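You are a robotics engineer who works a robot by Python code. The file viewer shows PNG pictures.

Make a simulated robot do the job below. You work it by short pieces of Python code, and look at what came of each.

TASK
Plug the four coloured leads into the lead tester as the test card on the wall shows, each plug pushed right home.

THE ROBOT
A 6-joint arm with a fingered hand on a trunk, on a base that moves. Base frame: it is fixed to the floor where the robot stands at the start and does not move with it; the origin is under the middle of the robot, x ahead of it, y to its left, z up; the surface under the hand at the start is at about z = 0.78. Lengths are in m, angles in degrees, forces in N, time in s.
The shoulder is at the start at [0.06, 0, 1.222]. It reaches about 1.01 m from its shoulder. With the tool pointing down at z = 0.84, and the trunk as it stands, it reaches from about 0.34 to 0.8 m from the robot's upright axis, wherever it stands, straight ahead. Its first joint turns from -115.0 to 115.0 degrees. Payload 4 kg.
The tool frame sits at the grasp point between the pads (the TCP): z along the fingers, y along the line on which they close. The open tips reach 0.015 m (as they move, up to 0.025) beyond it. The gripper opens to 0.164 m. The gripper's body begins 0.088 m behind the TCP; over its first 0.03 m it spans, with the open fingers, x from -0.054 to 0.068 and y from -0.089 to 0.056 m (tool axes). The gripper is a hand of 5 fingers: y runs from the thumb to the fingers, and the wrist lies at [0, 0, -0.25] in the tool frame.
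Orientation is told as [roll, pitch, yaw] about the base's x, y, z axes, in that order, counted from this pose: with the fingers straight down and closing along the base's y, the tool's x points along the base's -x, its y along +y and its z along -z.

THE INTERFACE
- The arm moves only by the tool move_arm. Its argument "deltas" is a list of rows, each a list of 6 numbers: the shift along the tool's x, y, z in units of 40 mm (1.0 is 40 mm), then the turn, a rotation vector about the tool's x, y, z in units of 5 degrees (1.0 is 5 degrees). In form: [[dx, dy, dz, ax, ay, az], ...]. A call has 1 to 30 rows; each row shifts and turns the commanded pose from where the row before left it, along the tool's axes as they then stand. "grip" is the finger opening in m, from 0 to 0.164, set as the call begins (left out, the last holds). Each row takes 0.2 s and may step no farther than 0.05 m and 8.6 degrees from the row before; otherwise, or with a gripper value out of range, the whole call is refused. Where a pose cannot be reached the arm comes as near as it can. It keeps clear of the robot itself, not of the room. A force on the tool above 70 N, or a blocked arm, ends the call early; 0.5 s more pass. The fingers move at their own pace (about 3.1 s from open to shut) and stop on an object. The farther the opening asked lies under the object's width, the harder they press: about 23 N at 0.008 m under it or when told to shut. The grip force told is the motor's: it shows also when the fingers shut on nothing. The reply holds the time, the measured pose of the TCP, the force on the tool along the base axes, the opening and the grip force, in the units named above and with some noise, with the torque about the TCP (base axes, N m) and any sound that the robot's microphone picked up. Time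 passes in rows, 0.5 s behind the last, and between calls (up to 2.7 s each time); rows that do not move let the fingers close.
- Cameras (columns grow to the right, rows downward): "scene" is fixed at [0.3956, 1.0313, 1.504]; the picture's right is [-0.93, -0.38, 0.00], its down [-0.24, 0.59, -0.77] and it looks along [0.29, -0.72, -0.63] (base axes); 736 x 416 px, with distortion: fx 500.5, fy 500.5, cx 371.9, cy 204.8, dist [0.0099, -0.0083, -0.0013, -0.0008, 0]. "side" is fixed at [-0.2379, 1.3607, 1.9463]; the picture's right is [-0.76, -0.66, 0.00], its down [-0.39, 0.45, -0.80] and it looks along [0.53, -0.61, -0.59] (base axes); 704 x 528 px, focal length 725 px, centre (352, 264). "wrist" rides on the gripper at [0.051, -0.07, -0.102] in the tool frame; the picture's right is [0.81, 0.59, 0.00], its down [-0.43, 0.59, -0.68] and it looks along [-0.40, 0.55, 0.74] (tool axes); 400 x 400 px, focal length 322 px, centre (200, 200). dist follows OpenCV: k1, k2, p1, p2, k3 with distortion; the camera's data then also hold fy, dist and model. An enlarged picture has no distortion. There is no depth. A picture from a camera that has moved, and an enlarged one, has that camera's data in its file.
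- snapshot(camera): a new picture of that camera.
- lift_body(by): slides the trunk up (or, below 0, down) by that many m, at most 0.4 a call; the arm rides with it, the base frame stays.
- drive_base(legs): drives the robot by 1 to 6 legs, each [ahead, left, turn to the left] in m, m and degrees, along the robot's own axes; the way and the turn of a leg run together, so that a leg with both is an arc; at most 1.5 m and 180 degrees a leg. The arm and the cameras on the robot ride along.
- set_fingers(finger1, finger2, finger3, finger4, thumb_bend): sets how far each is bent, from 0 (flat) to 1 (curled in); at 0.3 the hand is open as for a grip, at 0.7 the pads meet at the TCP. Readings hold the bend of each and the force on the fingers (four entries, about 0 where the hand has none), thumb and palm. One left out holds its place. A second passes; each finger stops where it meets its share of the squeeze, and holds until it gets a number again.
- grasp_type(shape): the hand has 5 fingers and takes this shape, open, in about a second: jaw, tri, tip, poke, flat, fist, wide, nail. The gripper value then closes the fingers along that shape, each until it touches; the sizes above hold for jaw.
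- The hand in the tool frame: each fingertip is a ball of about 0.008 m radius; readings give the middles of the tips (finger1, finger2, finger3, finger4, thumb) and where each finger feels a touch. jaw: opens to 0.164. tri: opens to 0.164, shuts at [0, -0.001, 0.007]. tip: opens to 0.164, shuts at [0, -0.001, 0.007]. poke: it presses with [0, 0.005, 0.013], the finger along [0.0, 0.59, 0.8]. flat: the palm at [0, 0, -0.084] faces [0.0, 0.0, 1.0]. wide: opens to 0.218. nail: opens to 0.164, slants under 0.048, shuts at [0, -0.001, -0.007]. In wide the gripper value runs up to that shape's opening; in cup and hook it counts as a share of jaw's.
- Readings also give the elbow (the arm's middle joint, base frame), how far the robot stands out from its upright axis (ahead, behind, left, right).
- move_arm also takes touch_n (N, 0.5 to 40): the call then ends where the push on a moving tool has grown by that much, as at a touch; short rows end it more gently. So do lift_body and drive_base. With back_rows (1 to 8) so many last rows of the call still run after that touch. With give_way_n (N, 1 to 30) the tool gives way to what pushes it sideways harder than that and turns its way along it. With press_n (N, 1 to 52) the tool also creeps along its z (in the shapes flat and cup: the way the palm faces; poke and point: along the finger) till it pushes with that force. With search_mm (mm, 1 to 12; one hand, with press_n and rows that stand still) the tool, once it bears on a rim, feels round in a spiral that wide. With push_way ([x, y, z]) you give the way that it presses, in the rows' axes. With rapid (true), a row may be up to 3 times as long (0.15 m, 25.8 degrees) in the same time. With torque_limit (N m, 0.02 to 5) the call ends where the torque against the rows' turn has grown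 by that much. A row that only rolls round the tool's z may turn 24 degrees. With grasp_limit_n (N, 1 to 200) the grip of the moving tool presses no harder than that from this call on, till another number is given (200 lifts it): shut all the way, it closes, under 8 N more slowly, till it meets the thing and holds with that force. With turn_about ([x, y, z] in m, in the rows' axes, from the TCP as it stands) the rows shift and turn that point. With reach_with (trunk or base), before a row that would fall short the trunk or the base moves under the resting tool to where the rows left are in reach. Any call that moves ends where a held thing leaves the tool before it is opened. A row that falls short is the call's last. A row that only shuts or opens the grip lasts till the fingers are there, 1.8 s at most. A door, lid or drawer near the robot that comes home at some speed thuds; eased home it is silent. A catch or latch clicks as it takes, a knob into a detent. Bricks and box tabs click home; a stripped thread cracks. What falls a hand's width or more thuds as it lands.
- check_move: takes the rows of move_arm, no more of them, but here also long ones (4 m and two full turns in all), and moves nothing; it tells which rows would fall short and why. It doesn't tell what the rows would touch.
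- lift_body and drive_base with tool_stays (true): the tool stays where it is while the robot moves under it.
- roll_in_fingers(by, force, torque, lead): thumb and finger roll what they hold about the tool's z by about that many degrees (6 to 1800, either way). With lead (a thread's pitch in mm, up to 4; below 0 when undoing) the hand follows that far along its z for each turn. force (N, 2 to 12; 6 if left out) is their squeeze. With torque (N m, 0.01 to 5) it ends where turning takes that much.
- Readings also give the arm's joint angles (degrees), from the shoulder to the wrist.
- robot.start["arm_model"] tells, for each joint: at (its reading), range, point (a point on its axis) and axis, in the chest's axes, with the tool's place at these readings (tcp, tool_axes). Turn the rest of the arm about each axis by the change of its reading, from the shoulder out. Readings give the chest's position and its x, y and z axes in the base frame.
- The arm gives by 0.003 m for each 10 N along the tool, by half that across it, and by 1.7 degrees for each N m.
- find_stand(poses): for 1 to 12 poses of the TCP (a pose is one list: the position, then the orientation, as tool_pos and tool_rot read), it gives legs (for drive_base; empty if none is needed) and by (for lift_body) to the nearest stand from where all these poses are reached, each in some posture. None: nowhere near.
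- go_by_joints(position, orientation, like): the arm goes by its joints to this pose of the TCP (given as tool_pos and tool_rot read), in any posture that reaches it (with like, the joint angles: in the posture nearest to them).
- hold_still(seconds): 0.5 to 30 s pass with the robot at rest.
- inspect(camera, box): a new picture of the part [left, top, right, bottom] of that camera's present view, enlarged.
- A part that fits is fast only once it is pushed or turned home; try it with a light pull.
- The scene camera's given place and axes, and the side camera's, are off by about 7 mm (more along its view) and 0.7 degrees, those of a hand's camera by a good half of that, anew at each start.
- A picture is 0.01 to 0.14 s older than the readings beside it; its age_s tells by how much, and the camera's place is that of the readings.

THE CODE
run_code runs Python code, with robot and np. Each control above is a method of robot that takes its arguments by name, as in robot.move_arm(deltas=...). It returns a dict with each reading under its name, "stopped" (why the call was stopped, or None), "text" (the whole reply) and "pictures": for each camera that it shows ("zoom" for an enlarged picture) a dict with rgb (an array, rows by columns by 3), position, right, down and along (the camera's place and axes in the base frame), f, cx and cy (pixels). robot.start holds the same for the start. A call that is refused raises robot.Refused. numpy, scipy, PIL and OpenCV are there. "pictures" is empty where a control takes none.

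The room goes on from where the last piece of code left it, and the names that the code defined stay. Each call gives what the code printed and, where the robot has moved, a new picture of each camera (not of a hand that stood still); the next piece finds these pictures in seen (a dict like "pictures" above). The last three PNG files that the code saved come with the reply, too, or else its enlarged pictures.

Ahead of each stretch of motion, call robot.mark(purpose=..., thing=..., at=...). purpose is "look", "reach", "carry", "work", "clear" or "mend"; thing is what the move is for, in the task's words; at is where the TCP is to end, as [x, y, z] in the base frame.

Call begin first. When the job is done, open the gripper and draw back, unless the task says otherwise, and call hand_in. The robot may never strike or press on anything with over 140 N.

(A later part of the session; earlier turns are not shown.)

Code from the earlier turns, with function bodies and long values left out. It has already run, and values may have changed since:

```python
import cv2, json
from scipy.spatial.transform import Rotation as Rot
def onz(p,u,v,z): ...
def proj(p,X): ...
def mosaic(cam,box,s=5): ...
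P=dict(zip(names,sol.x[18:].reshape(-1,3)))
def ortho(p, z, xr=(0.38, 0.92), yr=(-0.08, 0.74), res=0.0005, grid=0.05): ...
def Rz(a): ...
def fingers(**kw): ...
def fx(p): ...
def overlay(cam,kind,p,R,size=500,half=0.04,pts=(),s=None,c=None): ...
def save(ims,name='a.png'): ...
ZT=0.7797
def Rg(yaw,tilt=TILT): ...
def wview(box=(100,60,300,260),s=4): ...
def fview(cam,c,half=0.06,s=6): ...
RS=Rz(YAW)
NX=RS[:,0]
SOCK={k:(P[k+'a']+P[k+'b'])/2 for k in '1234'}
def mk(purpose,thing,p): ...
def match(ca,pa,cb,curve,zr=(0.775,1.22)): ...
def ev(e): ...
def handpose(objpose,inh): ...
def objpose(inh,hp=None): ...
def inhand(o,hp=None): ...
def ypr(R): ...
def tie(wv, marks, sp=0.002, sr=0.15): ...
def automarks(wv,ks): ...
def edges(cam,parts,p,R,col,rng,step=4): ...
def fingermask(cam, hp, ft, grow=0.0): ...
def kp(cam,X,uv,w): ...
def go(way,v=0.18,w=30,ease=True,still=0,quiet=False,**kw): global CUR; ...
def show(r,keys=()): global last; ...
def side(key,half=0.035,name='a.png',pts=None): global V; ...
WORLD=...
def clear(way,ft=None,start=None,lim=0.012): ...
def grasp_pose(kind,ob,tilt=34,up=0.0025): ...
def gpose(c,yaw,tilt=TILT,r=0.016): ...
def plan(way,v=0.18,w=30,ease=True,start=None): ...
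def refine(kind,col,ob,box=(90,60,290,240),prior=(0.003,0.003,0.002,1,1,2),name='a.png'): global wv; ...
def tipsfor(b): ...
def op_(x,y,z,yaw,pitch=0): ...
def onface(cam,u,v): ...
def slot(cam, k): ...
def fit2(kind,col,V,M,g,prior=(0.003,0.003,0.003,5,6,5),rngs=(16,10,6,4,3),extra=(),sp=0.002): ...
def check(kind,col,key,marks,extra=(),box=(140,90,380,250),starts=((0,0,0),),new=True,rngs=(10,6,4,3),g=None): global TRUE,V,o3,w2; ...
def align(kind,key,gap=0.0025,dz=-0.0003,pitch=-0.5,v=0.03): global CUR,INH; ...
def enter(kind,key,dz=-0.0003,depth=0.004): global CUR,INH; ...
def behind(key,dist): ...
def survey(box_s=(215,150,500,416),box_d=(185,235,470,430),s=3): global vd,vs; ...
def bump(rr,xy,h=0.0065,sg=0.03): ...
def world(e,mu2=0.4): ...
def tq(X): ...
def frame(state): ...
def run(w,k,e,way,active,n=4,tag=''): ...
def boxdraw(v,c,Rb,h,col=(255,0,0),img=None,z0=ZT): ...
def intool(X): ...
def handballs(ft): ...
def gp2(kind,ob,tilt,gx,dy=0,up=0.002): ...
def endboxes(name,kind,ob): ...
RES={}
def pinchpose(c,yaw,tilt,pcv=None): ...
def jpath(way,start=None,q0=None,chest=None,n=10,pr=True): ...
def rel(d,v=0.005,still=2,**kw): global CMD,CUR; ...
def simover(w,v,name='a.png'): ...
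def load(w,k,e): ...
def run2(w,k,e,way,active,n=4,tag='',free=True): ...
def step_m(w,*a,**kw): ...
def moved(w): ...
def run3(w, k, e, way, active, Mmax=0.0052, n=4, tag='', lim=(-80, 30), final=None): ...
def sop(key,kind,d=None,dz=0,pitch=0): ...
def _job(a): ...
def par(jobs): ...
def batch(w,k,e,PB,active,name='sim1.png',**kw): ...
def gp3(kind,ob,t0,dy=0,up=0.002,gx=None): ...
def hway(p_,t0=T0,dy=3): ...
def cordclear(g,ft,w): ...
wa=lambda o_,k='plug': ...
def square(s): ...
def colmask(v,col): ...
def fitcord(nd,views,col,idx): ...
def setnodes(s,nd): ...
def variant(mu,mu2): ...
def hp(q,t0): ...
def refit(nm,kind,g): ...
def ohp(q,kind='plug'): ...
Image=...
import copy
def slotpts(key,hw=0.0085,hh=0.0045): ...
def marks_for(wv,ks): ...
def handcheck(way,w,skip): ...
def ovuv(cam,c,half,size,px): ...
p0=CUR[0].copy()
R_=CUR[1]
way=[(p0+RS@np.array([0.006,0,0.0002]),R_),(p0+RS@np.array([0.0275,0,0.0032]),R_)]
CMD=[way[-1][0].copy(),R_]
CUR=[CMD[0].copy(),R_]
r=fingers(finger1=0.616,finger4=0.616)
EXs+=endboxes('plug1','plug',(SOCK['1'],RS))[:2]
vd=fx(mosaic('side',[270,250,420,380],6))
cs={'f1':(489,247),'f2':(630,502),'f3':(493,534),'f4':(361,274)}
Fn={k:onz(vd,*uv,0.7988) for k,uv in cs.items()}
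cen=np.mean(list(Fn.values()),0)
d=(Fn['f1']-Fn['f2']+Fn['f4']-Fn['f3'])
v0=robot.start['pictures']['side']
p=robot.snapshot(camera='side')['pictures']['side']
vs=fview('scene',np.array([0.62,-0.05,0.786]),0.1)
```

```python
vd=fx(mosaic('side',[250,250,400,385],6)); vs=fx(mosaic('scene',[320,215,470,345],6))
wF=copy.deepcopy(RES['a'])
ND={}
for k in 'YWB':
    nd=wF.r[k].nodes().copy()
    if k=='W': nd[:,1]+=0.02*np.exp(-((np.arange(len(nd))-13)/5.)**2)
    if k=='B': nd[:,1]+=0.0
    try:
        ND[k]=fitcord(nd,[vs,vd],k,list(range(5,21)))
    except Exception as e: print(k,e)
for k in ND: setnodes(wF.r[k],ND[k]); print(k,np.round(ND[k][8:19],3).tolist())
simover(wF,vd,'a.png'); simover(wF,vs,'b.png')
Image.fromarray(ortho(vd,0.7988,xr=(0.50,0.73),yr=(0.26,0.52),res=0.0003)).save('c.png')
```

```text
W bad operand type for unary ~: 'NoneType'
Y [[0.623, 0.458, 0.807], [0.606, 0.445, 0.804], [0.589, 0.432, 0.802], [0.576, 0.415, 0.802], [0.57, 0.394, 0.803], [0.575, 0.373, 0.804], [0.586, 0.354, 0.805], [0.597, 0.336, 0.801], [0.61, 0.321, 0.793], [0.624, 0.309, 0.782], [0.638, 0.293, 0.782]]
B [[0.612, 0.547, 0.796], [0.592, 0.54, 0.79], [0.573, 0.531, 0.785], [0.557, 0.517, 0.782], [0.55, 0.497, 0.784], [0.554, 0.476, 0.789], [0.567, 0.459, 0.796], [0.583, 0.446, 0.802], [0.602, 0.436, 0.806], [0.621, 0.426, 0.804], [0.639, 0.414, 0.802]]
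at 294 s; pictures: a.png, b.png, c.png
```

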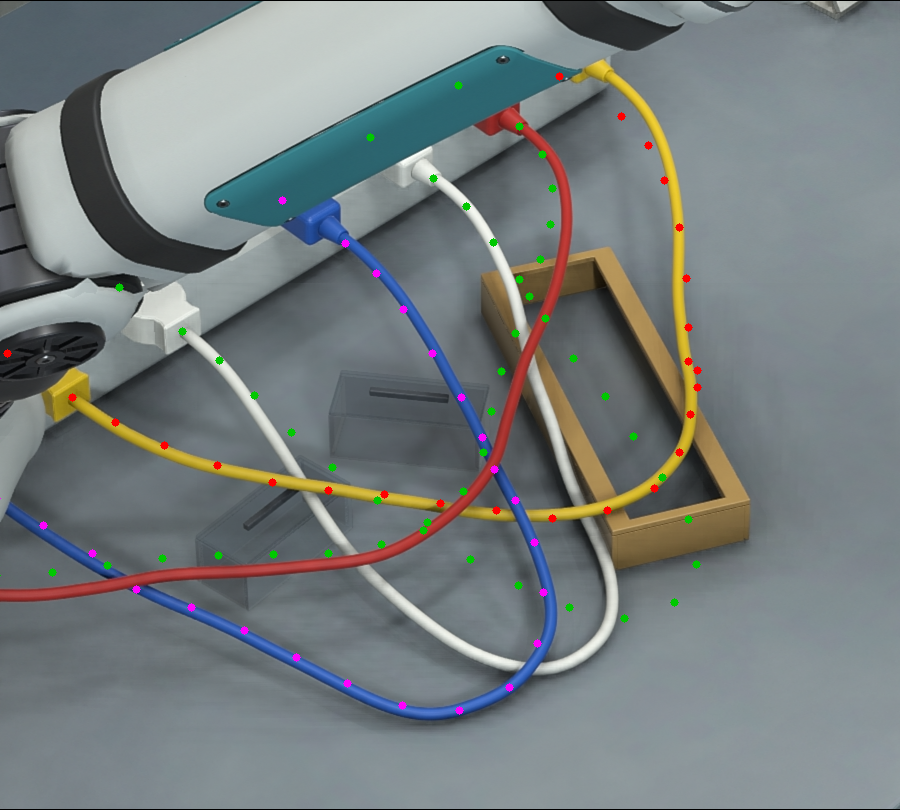

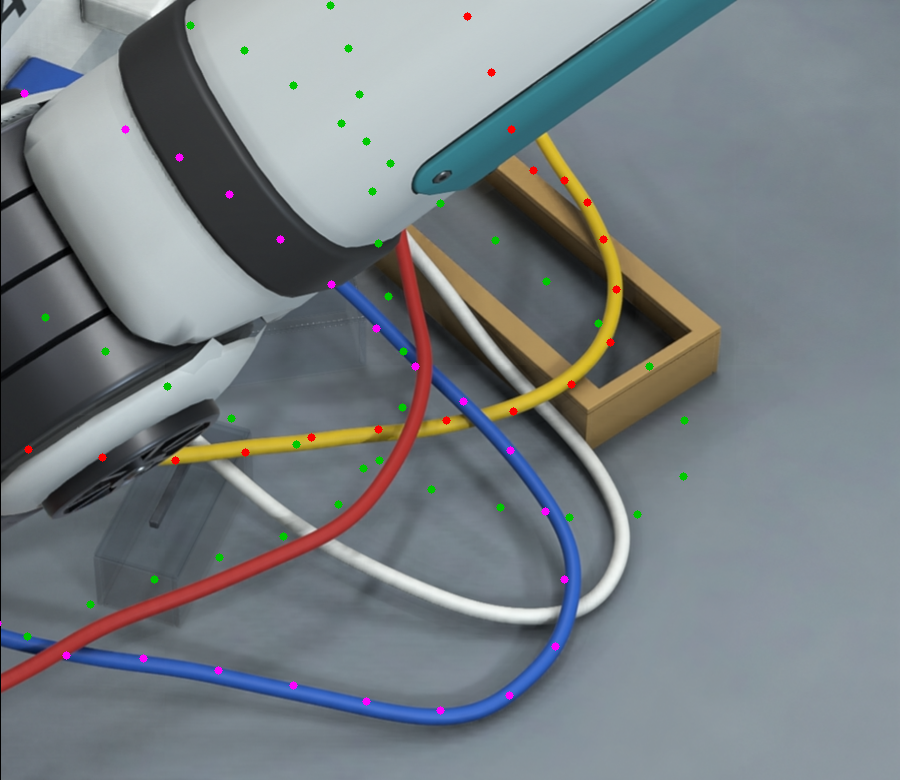

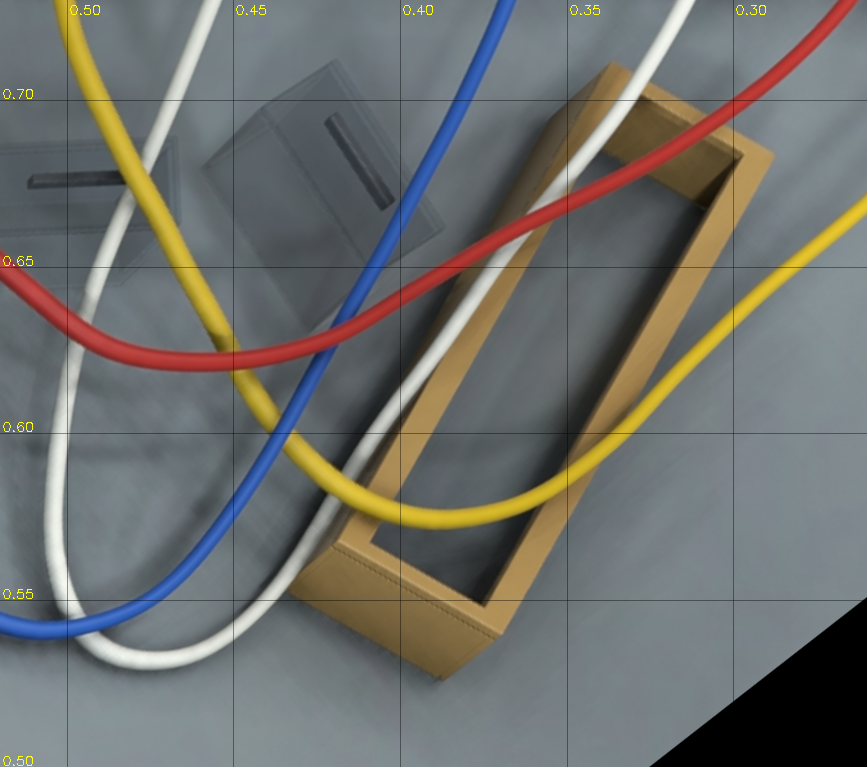

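```python
def framewalls(cen,yaw):
    R=Rz(yaw); c=np.r_[cen[:2],0.7788]; H=0.02
    return [('fr_R',c+R@[0,-0.0241,0],R,np.array([0.083,0.0043,H])),('fr_L',c+R@[0,0.0241,0],R,np.array([0.083,0.0043,H])),
            ('fr_N',c+R@[-0.080,0,0],R,np.array([0.003,0.0283,H])),('fr_F',c+R@[0.080,0,0],R,np.array([0.003,0.0283,H]))]
print('inner corner',np.round(onz(vd,724,496,0.7988),4))
WORLD0=list(WORLD); WORLD=[b for b in WORLD0 if b[0]!='frame']; EXTRA=EXs+framewalls(cen,-29.8)
ft=tipsfor([0.61,0.28,0,0.612,1]); tip2=np.array(ft[1]); print(tip2)
def hookR(psi,t):
    a=np.radians(psi+36); ax=np.array([-np.sin(a),np.cos(a),0]); return Rot.from_rotvec(ax*np.radians(t)).as_matrix()@Rg(psi,0)
u=Rz(-29.8)[:,0]; n=Rz(-29.8)[:,1]
b0=Fn['f2']+u*0.0165+n*0.0185; b0[2]=0.7925
wY=copy.deepcopy(wF); del wY.r['W']; del wY.r['R']
for psi,t in ((15,14),(0,14),(30,14),(15,11)):
    R=hookR(psi,t); g=(b0-R@tip2,R); print(psi,t,np.round(g[0],3),np.round((g[0]+R@np.array(ft).T).T if False else np.array(ft)@R.T+g[0],3)[:,2])
    clear([g],ft=ft,start=(g[0]+[0,0,0.03],R),lim=0.008); print(cordclear(g,ft,wY))
R=hookR(15,14); g=(b0-R@tip2,R); hov=(g[0]+[0,0,0.035],R)
way=[(CUR[0]+[-0.008,0,0.04],CUR[1]),pinchpose((0.69,0.57,0.925),0,22),(hov[0]+[0.04,0.08,0.05],Rg(12,-3)),hov]
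Q=jpath(way,n=10); clear(way); handcheck(way,wF,'-')
```

```text
inner corner [0.5487 0.3745 0.7988]
[0.0541 0.0744 0.0059]
15 14 [0.507 0.31  0.821] [0.812 0.792 0.822 0.819 0.855]
clearance mm {'fr_R/f2': 2.0, 'fr_N/f2': 2.2, 'table/f2': 4.8}
{'Y/f2': -4.5}
0 14 [0.491 0.327 0.821] [0.812 0.792 0.822 0.819 0.855]
clearance mm {'fr_R/f2': 2.0, 'fr_N/f2': 2.2, 'table/f2': 4.8}
{'Y/f2': -5.3}
30 14 [0.527 0.298 0.821] [0.812 0.792 0.822 0.819 0.855]
clearance mm {'fr_R/f2': 2.0, 'fr_N/f2': 1.7, 'table/f2': 4.8}
{'Y/f2': -3.3}
15 11 [0.506 0.309 0.816] [0.807 0.792 0.82  0.813 0.852]
clearance mm {'fr_R/f2': 2.0, 'fr_N/f2': 2.2, 'table/f2': 4.8}
{'Y/f2': -3.9}
[-34  34  92 -38  34  68] 
[-34  29  92 -32  38  61] 
[-31  22  96 -21  42  46] 
[-27  16 101 -13  45  34] 
[-23  12 106  -7  48  24] 
[-19   8 111  -3  52  14] 
[-14   5 116  -1  56   6] 
[ -9   4 119   0  60  -2] 
[ -7   4 122  -6  60  -4] 
[ -4   7 125 -12  58  -4] 
clearance mm {'plug2/f4': 7.6, 'plug1/f1': 11.8, 'plug1/f4': 11.1, 'plug1n/f1': 10.6, 'plug1n/f4': 8.5}
{}
at 294 s; pictures: none, as the robot has not moved
```

```python
ft=tipsfor([0.61,0.19,0,0.612,1]); tip2=np.array(ft[1]); print(tip2)
b0=Fn['f2']+u*0.0158+n*0.0178; b0[2]=0.7935
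R=hookR(22,14); g=(b0-R@tip2,R); print(np.round(np.array(ft)@R.T+g[0],3))
clear([g],ft=ft,start=(g[0]+[0,0,0.03],R),lim=0.008); print(cordclear(g,ft,wY))
hov=(g[0]+[0,0,0.032],R)
way=[(CUR[0]+[-0.008,0,0.04],CUR[1]),pinchpose((0.69,0.57,0.92),0,22),(hov[0]+[0.04,0.075,0.045],Rg(17,-3)),hov]
Q=jpath(way,n=6); clear(way); handcheck(way,wF,'-')
mk('mend','wooden frame turned by the red cord',g[0])
r=go(way,v=0.2,w=40)
r=fingers(finger2=0.19)
tp=CUR[0]+CUR[1]@np.array(r['fingertips'][1]); print(tp,b0)
Vv=[fview('scene',b0+[0,0,0.015],0.05),fview('side',b0+[0,0,0.015],0.05)]
ims=[]
for c in Vv:
    im=c['rgb'].copy()
    for X,col in ((tp,(255,0,255)),(b0,(0,255,0))):
        uv=proj(c,X); rad=0.008*c['f']/np.dot(X-c['position'],c['along']); cv2.circle(im,(int(round(uv[0])),int(round(uv[1]))),int(round(rad)),col,1)
    for k in Fn:
        uv=proj(c,Fn[k]); cv2.drawMarker(im,(int(round(uv[0])),int(round(uv[1]))),(255,0,0),cv2.MARKER_CROSS,8)
    ims.append(cv2.resize(im,(800,800),interpolation=cv2.INTER_CUBIC))
save(ims)
```

```text
[0.0594 0.0817 0.0011]
[[0.492 0.314 0.81 ]
 [0.561 0.378 0.794]
 [0.625 0.268 0.821]
 [0.511 0.268 0.817]
 [0.54  0.313 0.854]]
clearance mm {'fr_R/f2': 1.3, 'fr_N/f2': 1.2, 'table/f2': 5.8}
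{'Y/f2': -0.9}
[-34  34  92 -38  34  68] 
[-31  23  96 -22  41  48] 
[-24  13 105  -9  46  26] 
[-16   7 114  -2  52   7] 
[ -7   5 119  -1  58 -10] 
[ -3   7 126 -14  56 -11] 
clearance mm {'plug2/f4': 7.6, 'plug1/f1': 11.8, 'plug1/f4': 11.1, 'plug1n/f1': 10.6, 'plug1n/f4': 8.5}
{}
time 297.5 | tool_pos [0.5081, 0.2947, 0.8522] | contact_force [0.9, -1.7, 0.6] | finger forces [0.1, 0.0, 0.0, 0.1, 0.0, 0.0] | joint angles [-2.6, 5.9, 0.0, 126.6, -13.7, 56.2, -10.7] | stopped None
rows 15 err mm [-1.6 -0.4  1.2] deg [ 0.15 -0.16 -0.39] pinch tips [0.0246, -0.0083, 0.0058] [-0.0255, -0.0076, 0.0076]
time 298.5 | tool_pos [0.5083, 0.2942, 0.8525] | contact_force [0.2, -0.3, -1.3] | opening 0.0499 | gripper_force 0.1 | bend [0.61, 0.19, 0.04, 0.61, 1.0] | finger forces [0.0, 0.1, 0.1, 0.1, 0.1, 0.0] | fingertips [[0.0246, -0.0083, 0.0058], [0.061, 0.085, -0.0012], [-0.0683, 0.0952, -0.0102], [-0.0255, -0.0076, 0.0076], [-0.0002, 0.0283, -0.0416]] | stopped None | *mean force [-0.07, -0.04, -0.02]
[0.5638 0.3808 0.8275] [0.5615 0.378  0.7935]
at 298 s; pictures: scene, wrist, side, a.png
```

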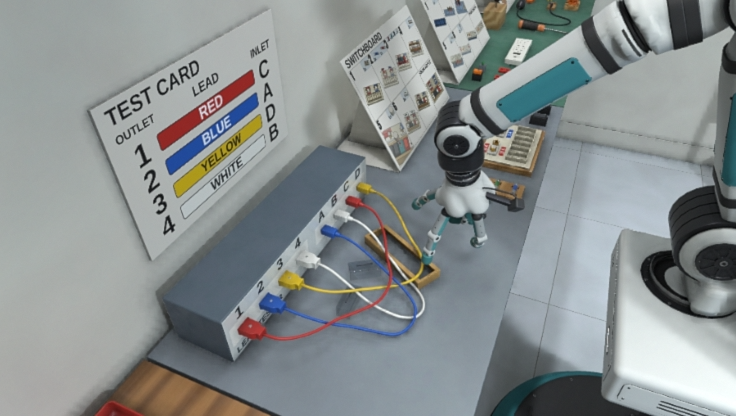

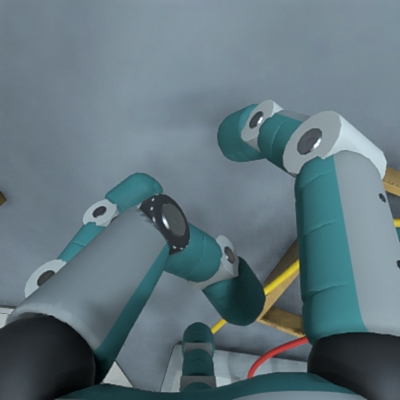

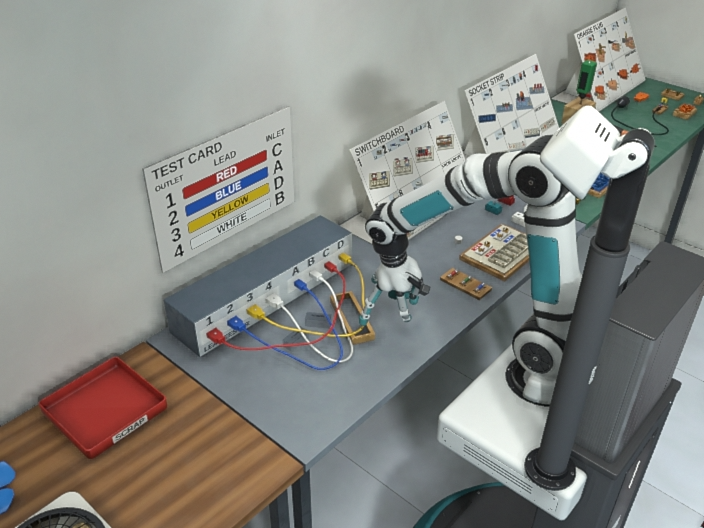

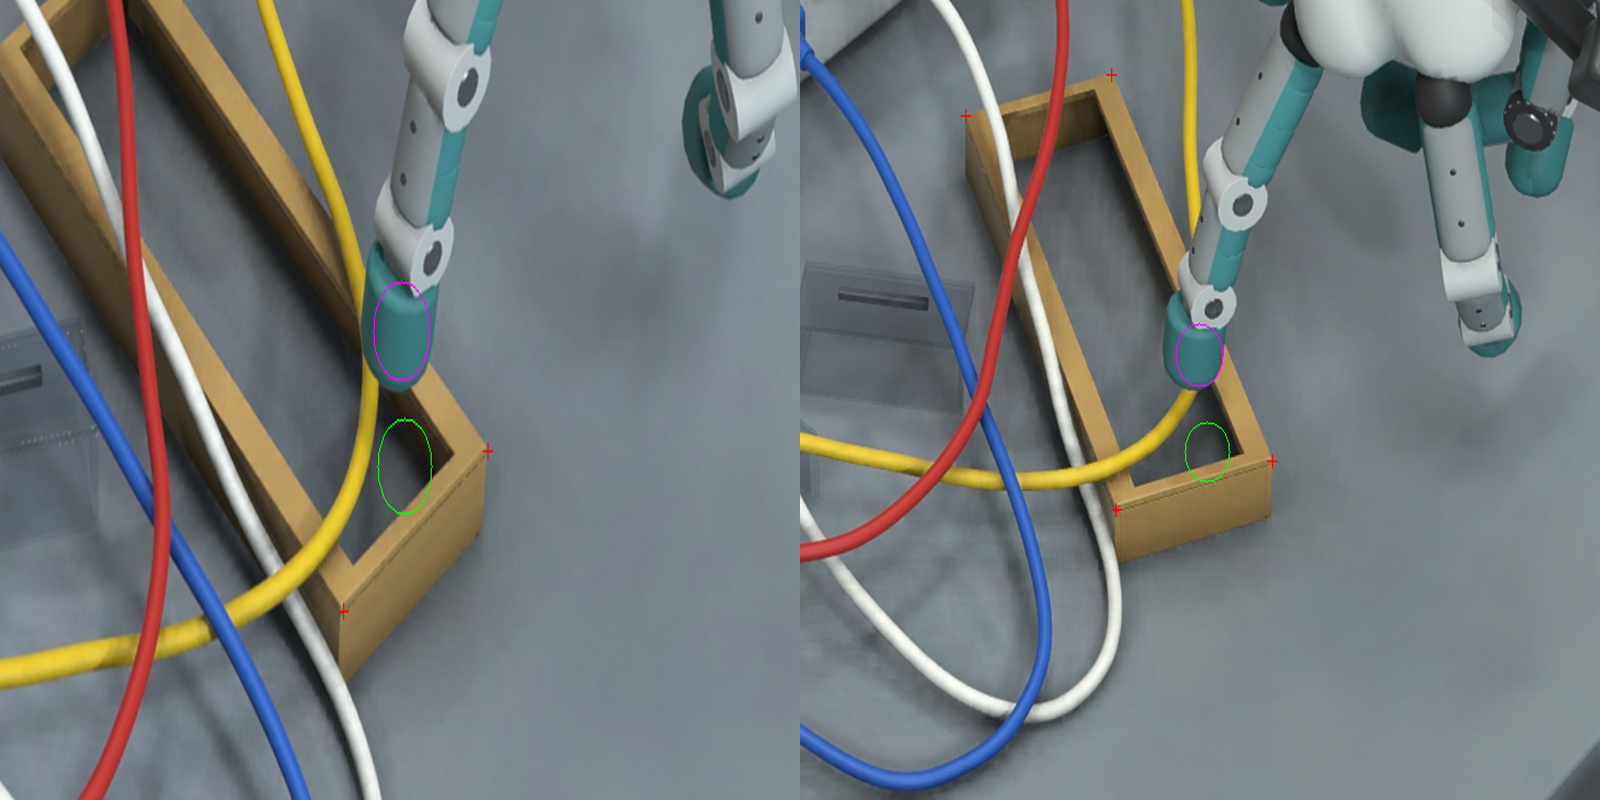

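```python
tip2=np.array(r['fingertips'][1]); R=CUR[1]
CUR[0]=CUR[0]+[0.0007,0,0]
b1=np.array([0.5338,0.3306,0.7935])
way=[(b0+[0,0,0.006]-R@tip2,R),(b0+[-0.0005,-0.001,0]-R@tip2,R),(b0+(b1-b0)*0.12-R@tip2,R),(b1-R@tip2,R)]
Q=jpath(way,n=4)
mk('mend','wooden frame back to its place',way[-1][0])
r=go(way,v=0.025,ease=False,touch_n=5)
vd=fx(mosaic('side',[270,250,420,380],6)); im=vd['rgb'].copy()
for k in Fn:
    uv=proj(vd,P[k]); cv2.drawMarker(im,(int(round(uv[0])),int(round(uv[1]))),(255,0,0),cv2.MARKER_CROSS,12)
Image.fromarray(im).save('a.png')
```

```text
[ -2   7 126 -14  55 -10] 
[ -2  10 128 -15  52 -10] 
[  1   8 130 -16  50 -12] 
[  5   7 132 -17  49 -15] 
time 303.3 | tool_pos [0.48, 0.2435, 0.8202] | contact_force [-0.3, 0.2, 0.1] | finger forces [0.1, 0.2, 0.0, 0.0, 0.0, 0.0] | joint angles [5.0, 6.1, 0.0, 132.5, -16.5, 49.0, -15.4] | stopped None
rows 18 err mm [ 0.9 -1.2  2.7] deg [-0.13 -0.08  0.15] pinch tips [0.0246, -0.0083, 0.0058] [-0.0255, -0.0076, 0.0076]
at 303 s; pictures: scene, wrist, side, a.png
```

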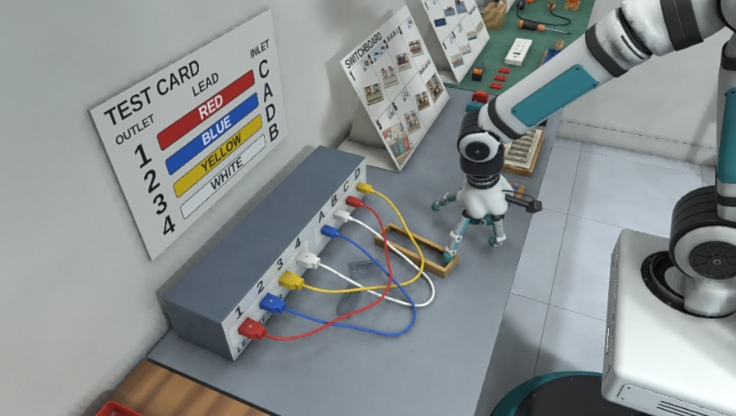

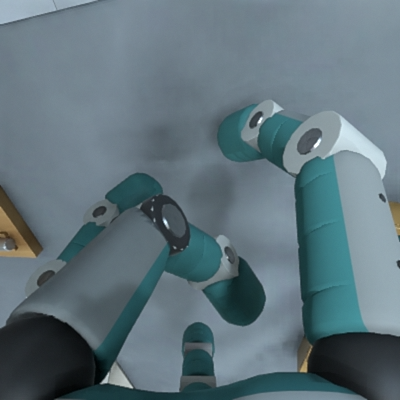

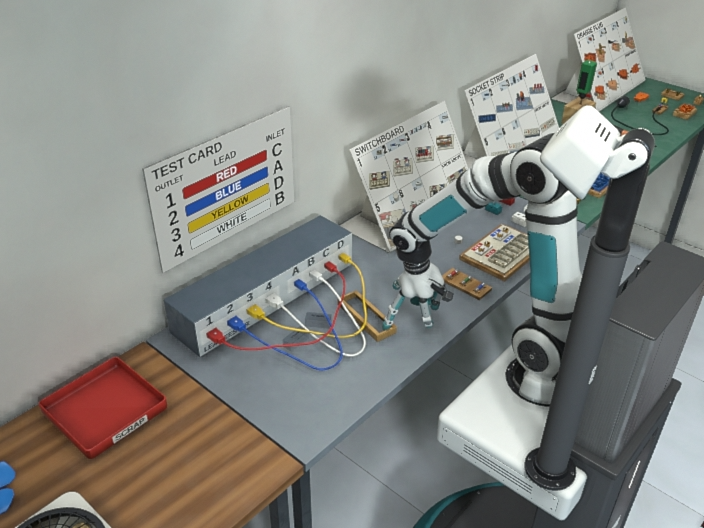

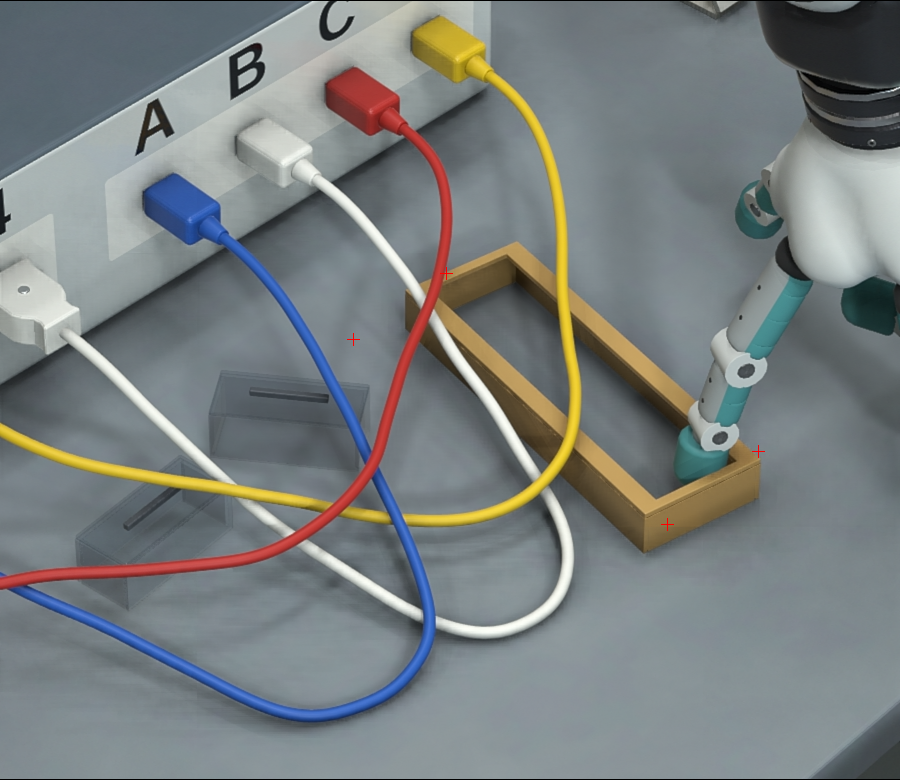

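```python
cs={'f1':(517,242),'f2':(761,459),'f3':(645,514),'f4':(406,289)}
Fn={k:onz(vd,*uv,0.7988) for k,uv in cs.items()}
for k in cs: print(k,np.round(Fn[k],4),np.round((Fn[k]-P[k])*1000,1))
cen=np.mean(list(Fn.values()),0); d=(Fn['f1']-Fn['f2']+Fn['f4']-Fn['f3']); fy=np.degrees(np.arctan2(d[1],d[0]))
print('centre',cen,'shift',np.round((cen-np.mean([P[k] for k in cs],0))*1000,1),'yaw',fy)
rows=[]
for cam in ('scene','side'):
    ims=[]
    for key in '1234ABCD':
        c=SOCK[key]-NX*0.012; v=fview(cam,c,0.04)
        ims.append(overlay(v,'plug' if key in '1234' else 'conn',SOCK[key],RS,size=450,half=0.032,c=c))
    Image.fromarray(np.concatenate([np.concatenate(ims[:4],1),np.concatenate(ims[4:],1)],0)).save('a.png' if cam=='scene' else 'b.png')
vc=fview('side',np.array([0.62,-0.097,0.786]),0.03); Image.fromarray(cv2.resize(vc['rgb'],None,fx=3,fy=3,interpolation=cv2.INTER_CUBIC)).save('c.png'); print(vc['rgb'].shape)
```

```text
f1 [0.6771 0.2774 0.7988] [ -8.8 -35.1   0.1]
f2 [0.5162 0.3167 0.7988] [-3.6  2.6 -0.1]
f3 [0.5301 0.3718 0.7988] [ 9.8  1.1 -0.1]
f4 [0.6912 0.3314 0.7988] [  5.  -38.    0.1]
centre [0.6037 0.3243 0.7988] shift [  0.6 -17.3   0. ] yaw -13.910054523875008
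(528, 702, 3)
at 303 s; pictures: a.png, b.png
```

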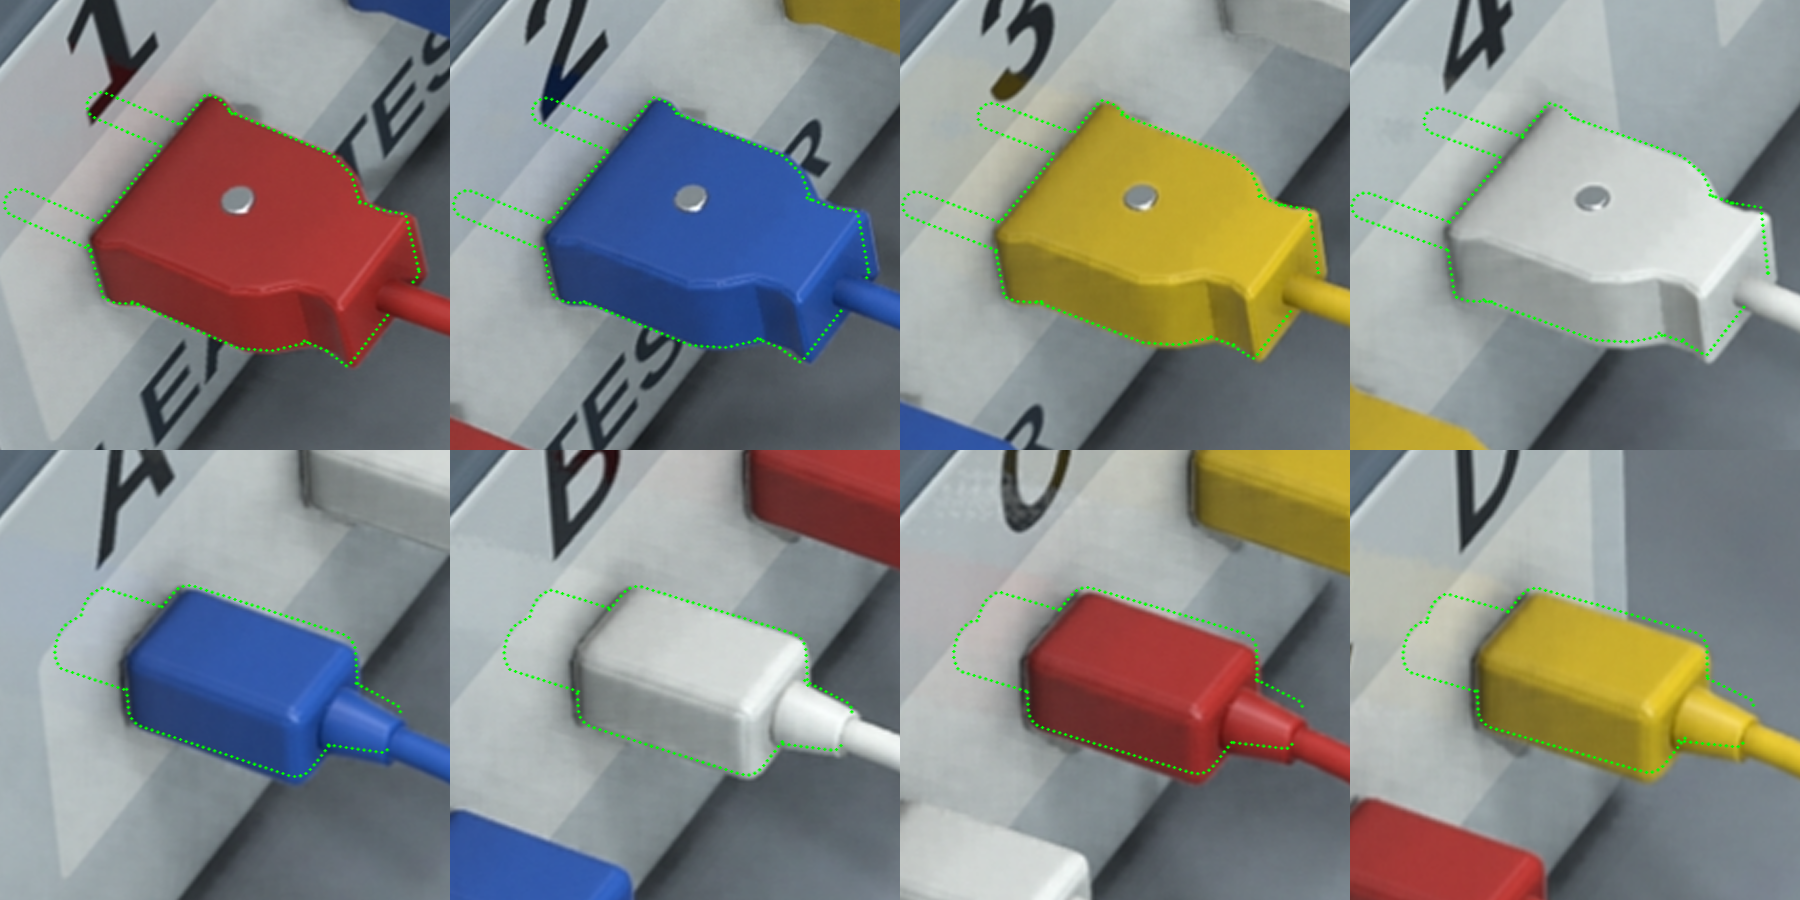

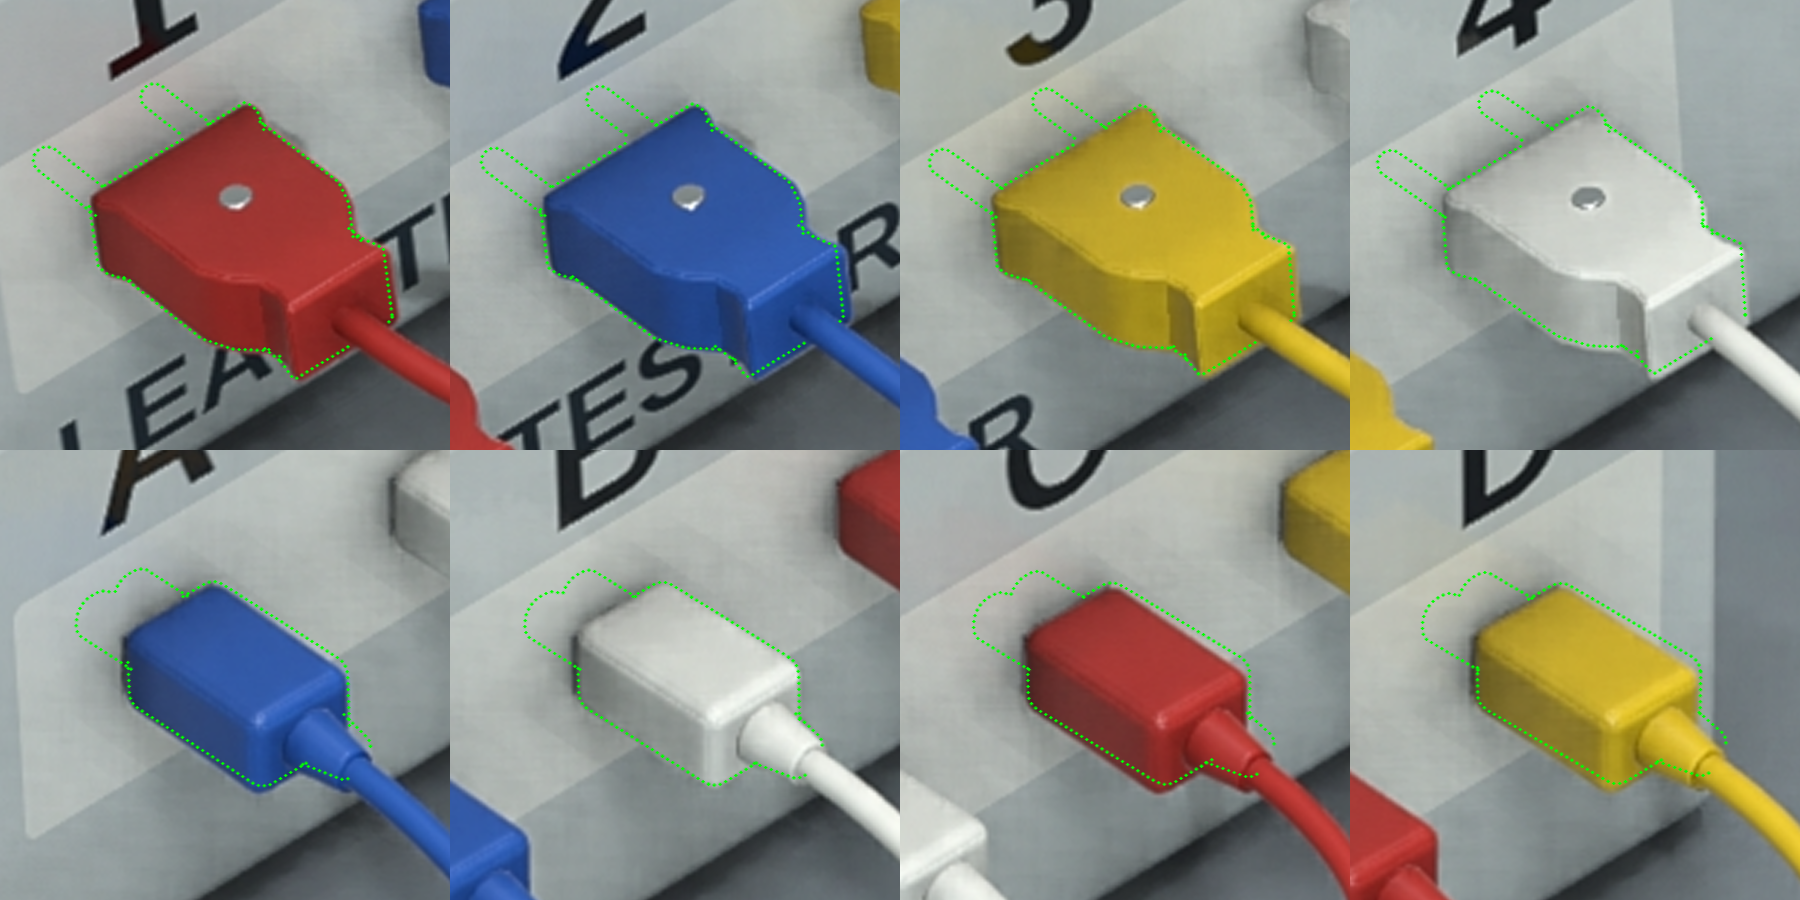

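```python
cc=np.array([0.62,-0.097,0.786])
Vc=[fview('scene',cc,0.03),fview('side',cc,0.03)]
def capov(v,c,half=0.03,size=600):
    uv=np.array(proj(v,c)); d=np.dot(c-v['position'],v['along']); h=half*v['f']/d; s=size/(2*h)
    M=np.array([[s,0,size/2-s*uv[0]],[0,s,size/2-s*uv[1]]]); im=cv2.warpAffine(v['rgb'],M,(size,size),flags=cv2.INTER_CUBIC)
    for z in (ZT,ZT+0.0125):
        for a in np.radians(np.arange(0,360,10)):
            q=M@np.r_[proj(v,np.array([c[0]+0.01*np.cos(a),c[1]+0.01*np.sin(a),z])),1]; cv2.circle(im,(int(round(q[0])),int(round(q[1]))),1,(0,255,0),-1)
    return im
save([capov(v,cc) for v in Vc])
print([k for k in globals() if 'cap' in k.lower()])
```

```text
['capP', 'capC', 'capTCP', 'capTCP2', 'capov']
at 303 s; pictures: a.png
```

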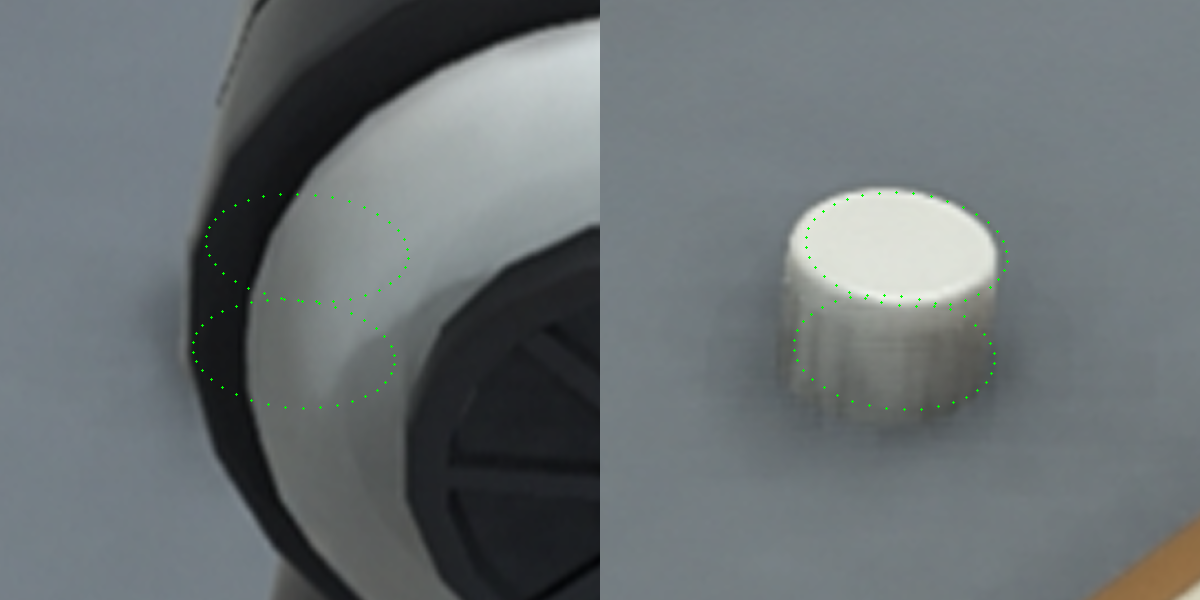

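```python
EXTRA=EXs+framewalls(cen,fy)
cap0=np.array([0.6209,-0.0962,0.7897]); cap1=np.array([0.6148,0.012,0.7897]); pv=np.array([0,-0.0045,0.010])
for yaw,t in ((-55,20),(-70,20),(-60,25)):
    g=pinchpose(cap0,yaw,t,pv); g1=pinchpose(cap1,yaw,t,pv); print(yaw,t)
    clear([g,(g[0]+[0,0,0.012],g[1]),(g1[0]+[0,0,0.012],g[1]),g1],start=(g[0]+[0,0,0.03],g[1]),lim=0.04)
g=pinchpose(cap0,-62,22,pv); hov=(g[0]+[0,0,0.034],g[1])
way=[(CUR[0]+[0.001,0.0015,0.012],CUR[1]),(CUR[0]+[0.004,-0.004,0.04],CUR[1]),pinchpose((0.54,0.10,0.89),-15,3),pinchpose((0.605,-0.06,0.86),-52,18),hov]
Q=jpath(way,n=10); clear(way,lim=0.03); print([(n,np.round(c,3),ypr(R),h) for n,c,R,h in WORLD if n in('sign','board')])
```

```text
-55 20
clearance mm {'table/f1': 4.7, 'table/f4': 3.0, 'sign/f2': 19.8, 'board/f4': -8.1, 'board/th': 34.8, 'fuses/f4': 15.0, 'board/f3': 38.9}
-70 20
clearance mm {'table/f1': 4.7, 'table/f4': 3.0, 'sign/f2': 30.2, 'board/f4': -8.9, 'board/f3': 21.3, 'fuses/f4': 7.5}
-60 25
clearance mm {'table/f1': 4.3, 'table/f4': 2.6, 'sign/f2': 26.7, 'board/f4': -9.8, 'board/th': 32.1, 'board/f3': 35.5, 'fuses/f4': 10.0}
[  5   6 132 -16  50 -15] 
[  8   2 129 -14  55 -17] 
[ 14   2 126  -9  56 -17] 
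[ 22   4 121  -5  55 -17] 
[ 28   8 115   0  55 -16] 
[ 32  11 112   0  52 -11] 
[ 35  14 108  -1  48  -2] 
[ 37  19 104  -3  43   7] 
[ 38  23 101  -7  39  18] 
[ 38  30  97 -16  34  36] 
clearance mm {'table/f1': 26.2, 'table/f2': 8.8, 'fr_R/f2': 0.8, 'fr_L/f2': 22.2, 'fr_N/f2': -1.2, 'board/f4': 12.2}
[('sign', array([ 0.789, -0.1  ,  0.918]), array([ 0., 20.,  0.]), array([0.01 , 0.182, 0.15 ])), ('board', array([ 0.5  , -0.115,  0.76 ]), array([0., 0., 0.]), array([0.07 , 0.1  , 0.055]))]
at 303 s; pictures: none, as the robot has not moved
```

```python
vb=fx(mosaic('side',[440,205,560,300],6)); Image.fromarray(vb['rgb']).save('a.png')
Image.fromarray(ortho(vb,0.795,xr=(0.44,0.70),yr=(-0.25,0.08),res=0.0004)).save('b.png')
for yaw,t in ((-20,18),(-30,18),(-40,18),(-30,12)):
    g=pinchpose(cap0,yaw,t,pv); g1=pinchpose(cap1,yaw,t,pv); print(yaw,t)
    clear([g,(g[0]+[0,0,0.012],g[1]),(g1[0]+[0,0,0.012],g[1]),g1],start=(g[0]+[0,0,0.03],g[1]),lim=0.04)
```

```text
-20 18
clearance mm {'table/f1': 4.9, 'table/f4': 3.1, 'sign/f2': 17.6, 'board/f4': -0.3, 'board/f1': 36.2, 'board/th': 29.3, 'table/f2': 38.8}
-30 18
clearance mm {'table/f1': 4.9, 'table/f4': 3.1, 'sign/f2': 14.2, 'board/f4': -4.6, 'board/th': 30.6, 'table/f2': 38.8, 'fuses/f4': 34.0}
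-40 18
clearance mm {'table/f1': 4.9, 'table/f4': 3.1, 'sign/f2': 13.6, 'board/f4': -5.5, 'board/th': 32.5, 'table/f2': 38.8, 'fuses/f4': 26.5}
-30 12
clearance mm {'table/f1': 5.4, 'table/f4': 3.6, 'sign/f2': 8.5, 'board/f4': -1.9, 'table/f2': 30.1, 'board/th': 36.2, 'table/th': 38.8, 'fuses/f4': 35.8}
at 303 s; pictures: a.png, b.png
```

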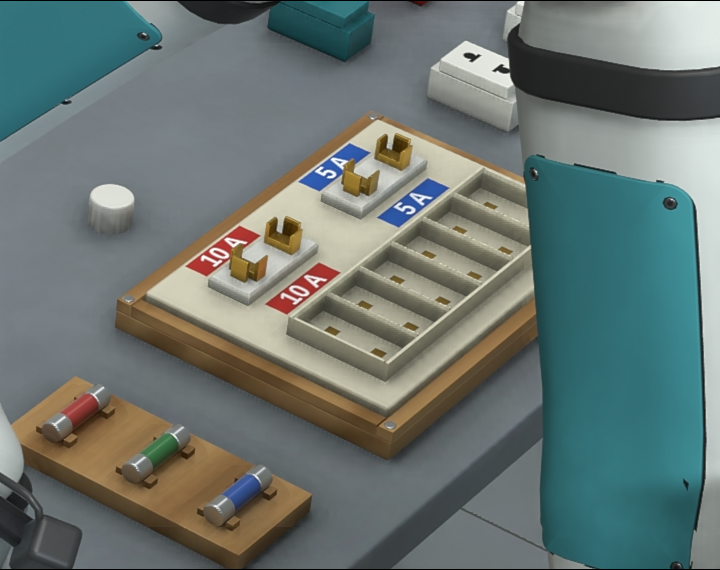

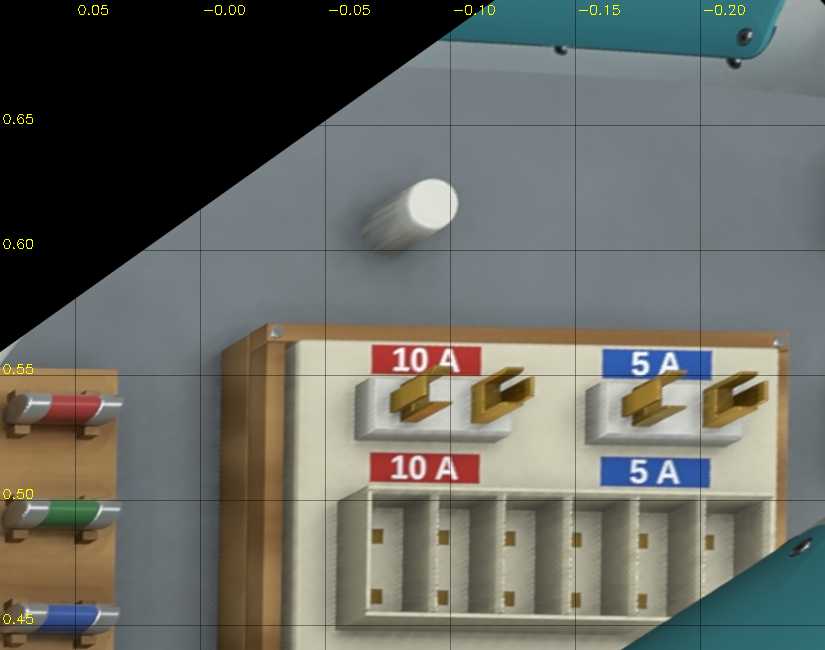

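```python
WORLD=[b for b in WORLD if b[0]!='board']+[('board',np.array([0.5,-0.13,0.75]),np.eye(3),np.array([0.072,0.107,0.05])),('clips',np.array([0.49,-0.13,0.77]),np.eye(3),np.array([0.056,0.085,0.05]))]
g=pinchpose(cap0,-22,22,pv); g1=pinchpose(cap1,-22,22,pv); hov=(g[0]+[0,0,0.034],g[1])
clear([g,(g[0]+[0,0,0.012],g[1]),(g1[0]+[0,0,0.012],g[1]),g1],start=hov,lim=0.03)
way=[(CUR[0]+[0.002,0.002,0.012],CUR[1]),(CUR[0]+[0.005,-0.002,0.04],CUR[1]),pinchpose((0.535,0.10,0.885),2,4),pinchpose((0.60,-0.06,0.86),-18,19),hov]
Q=jpath(way,n=6); clear(way,lim=0.025)
mk('reach','white cap that was set aside',g[0])
r=go(way,v=0.17,w=35)
wv=wview((90,60,290,240),4)
save([capov(v,cap0) for v in (wv,fview('side',cap0,0.03),fview('scene',cap0,0.03))])
```

```text
clearance mm {'table/f1': 4.6, 'table/f4': 2.8, 'sign/f2': 21.0, 'board/f4': 3.6, 'clips/f4': 19.9}
[  5   6 132 -16  50 -15] 
[ 12   1 128 -11  55 -21] 
[ 27   6 119  -1  53 -32] 
[ 36  12 111   5  49 -35] 
[ 42  20 104  10  42 -35] 
[ 45  30  97  15  33 -34] 
clearance mm {'table/f2': 8.8, 'fr_R/f2': 1.1, 'fr_L/f2': 21.7, 'fr_N/f2': -0.9}
time 307.5 | tool_pos [0.6219, -0.095, 0.8367] | contact_force [0.2, -0.1, 0.3] | finger forces [0.0, 0.0, 0.0, 0.0, 0.0, 0.0] | joint angles [44.4, 29.4, 0.0, 97.4, 15.0, 33.7, -34.0] | stopped None
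rows 15 err mm [0.6 1.4 2. ] deg [0.07 0.19 0.2 ] pinch tips [0.0246, -0.0083, 0.0058] [-0.0255, -0.0076, 0.0076]
cam-based tool pos [ 0.6209 -0.0961  0.8377] reading [0.6219, -0.095, 0.8367] CUR [ 0.6215 -0.0958  0.8355]
at 308 s; pictures: scene, wrist, side, a.png
```

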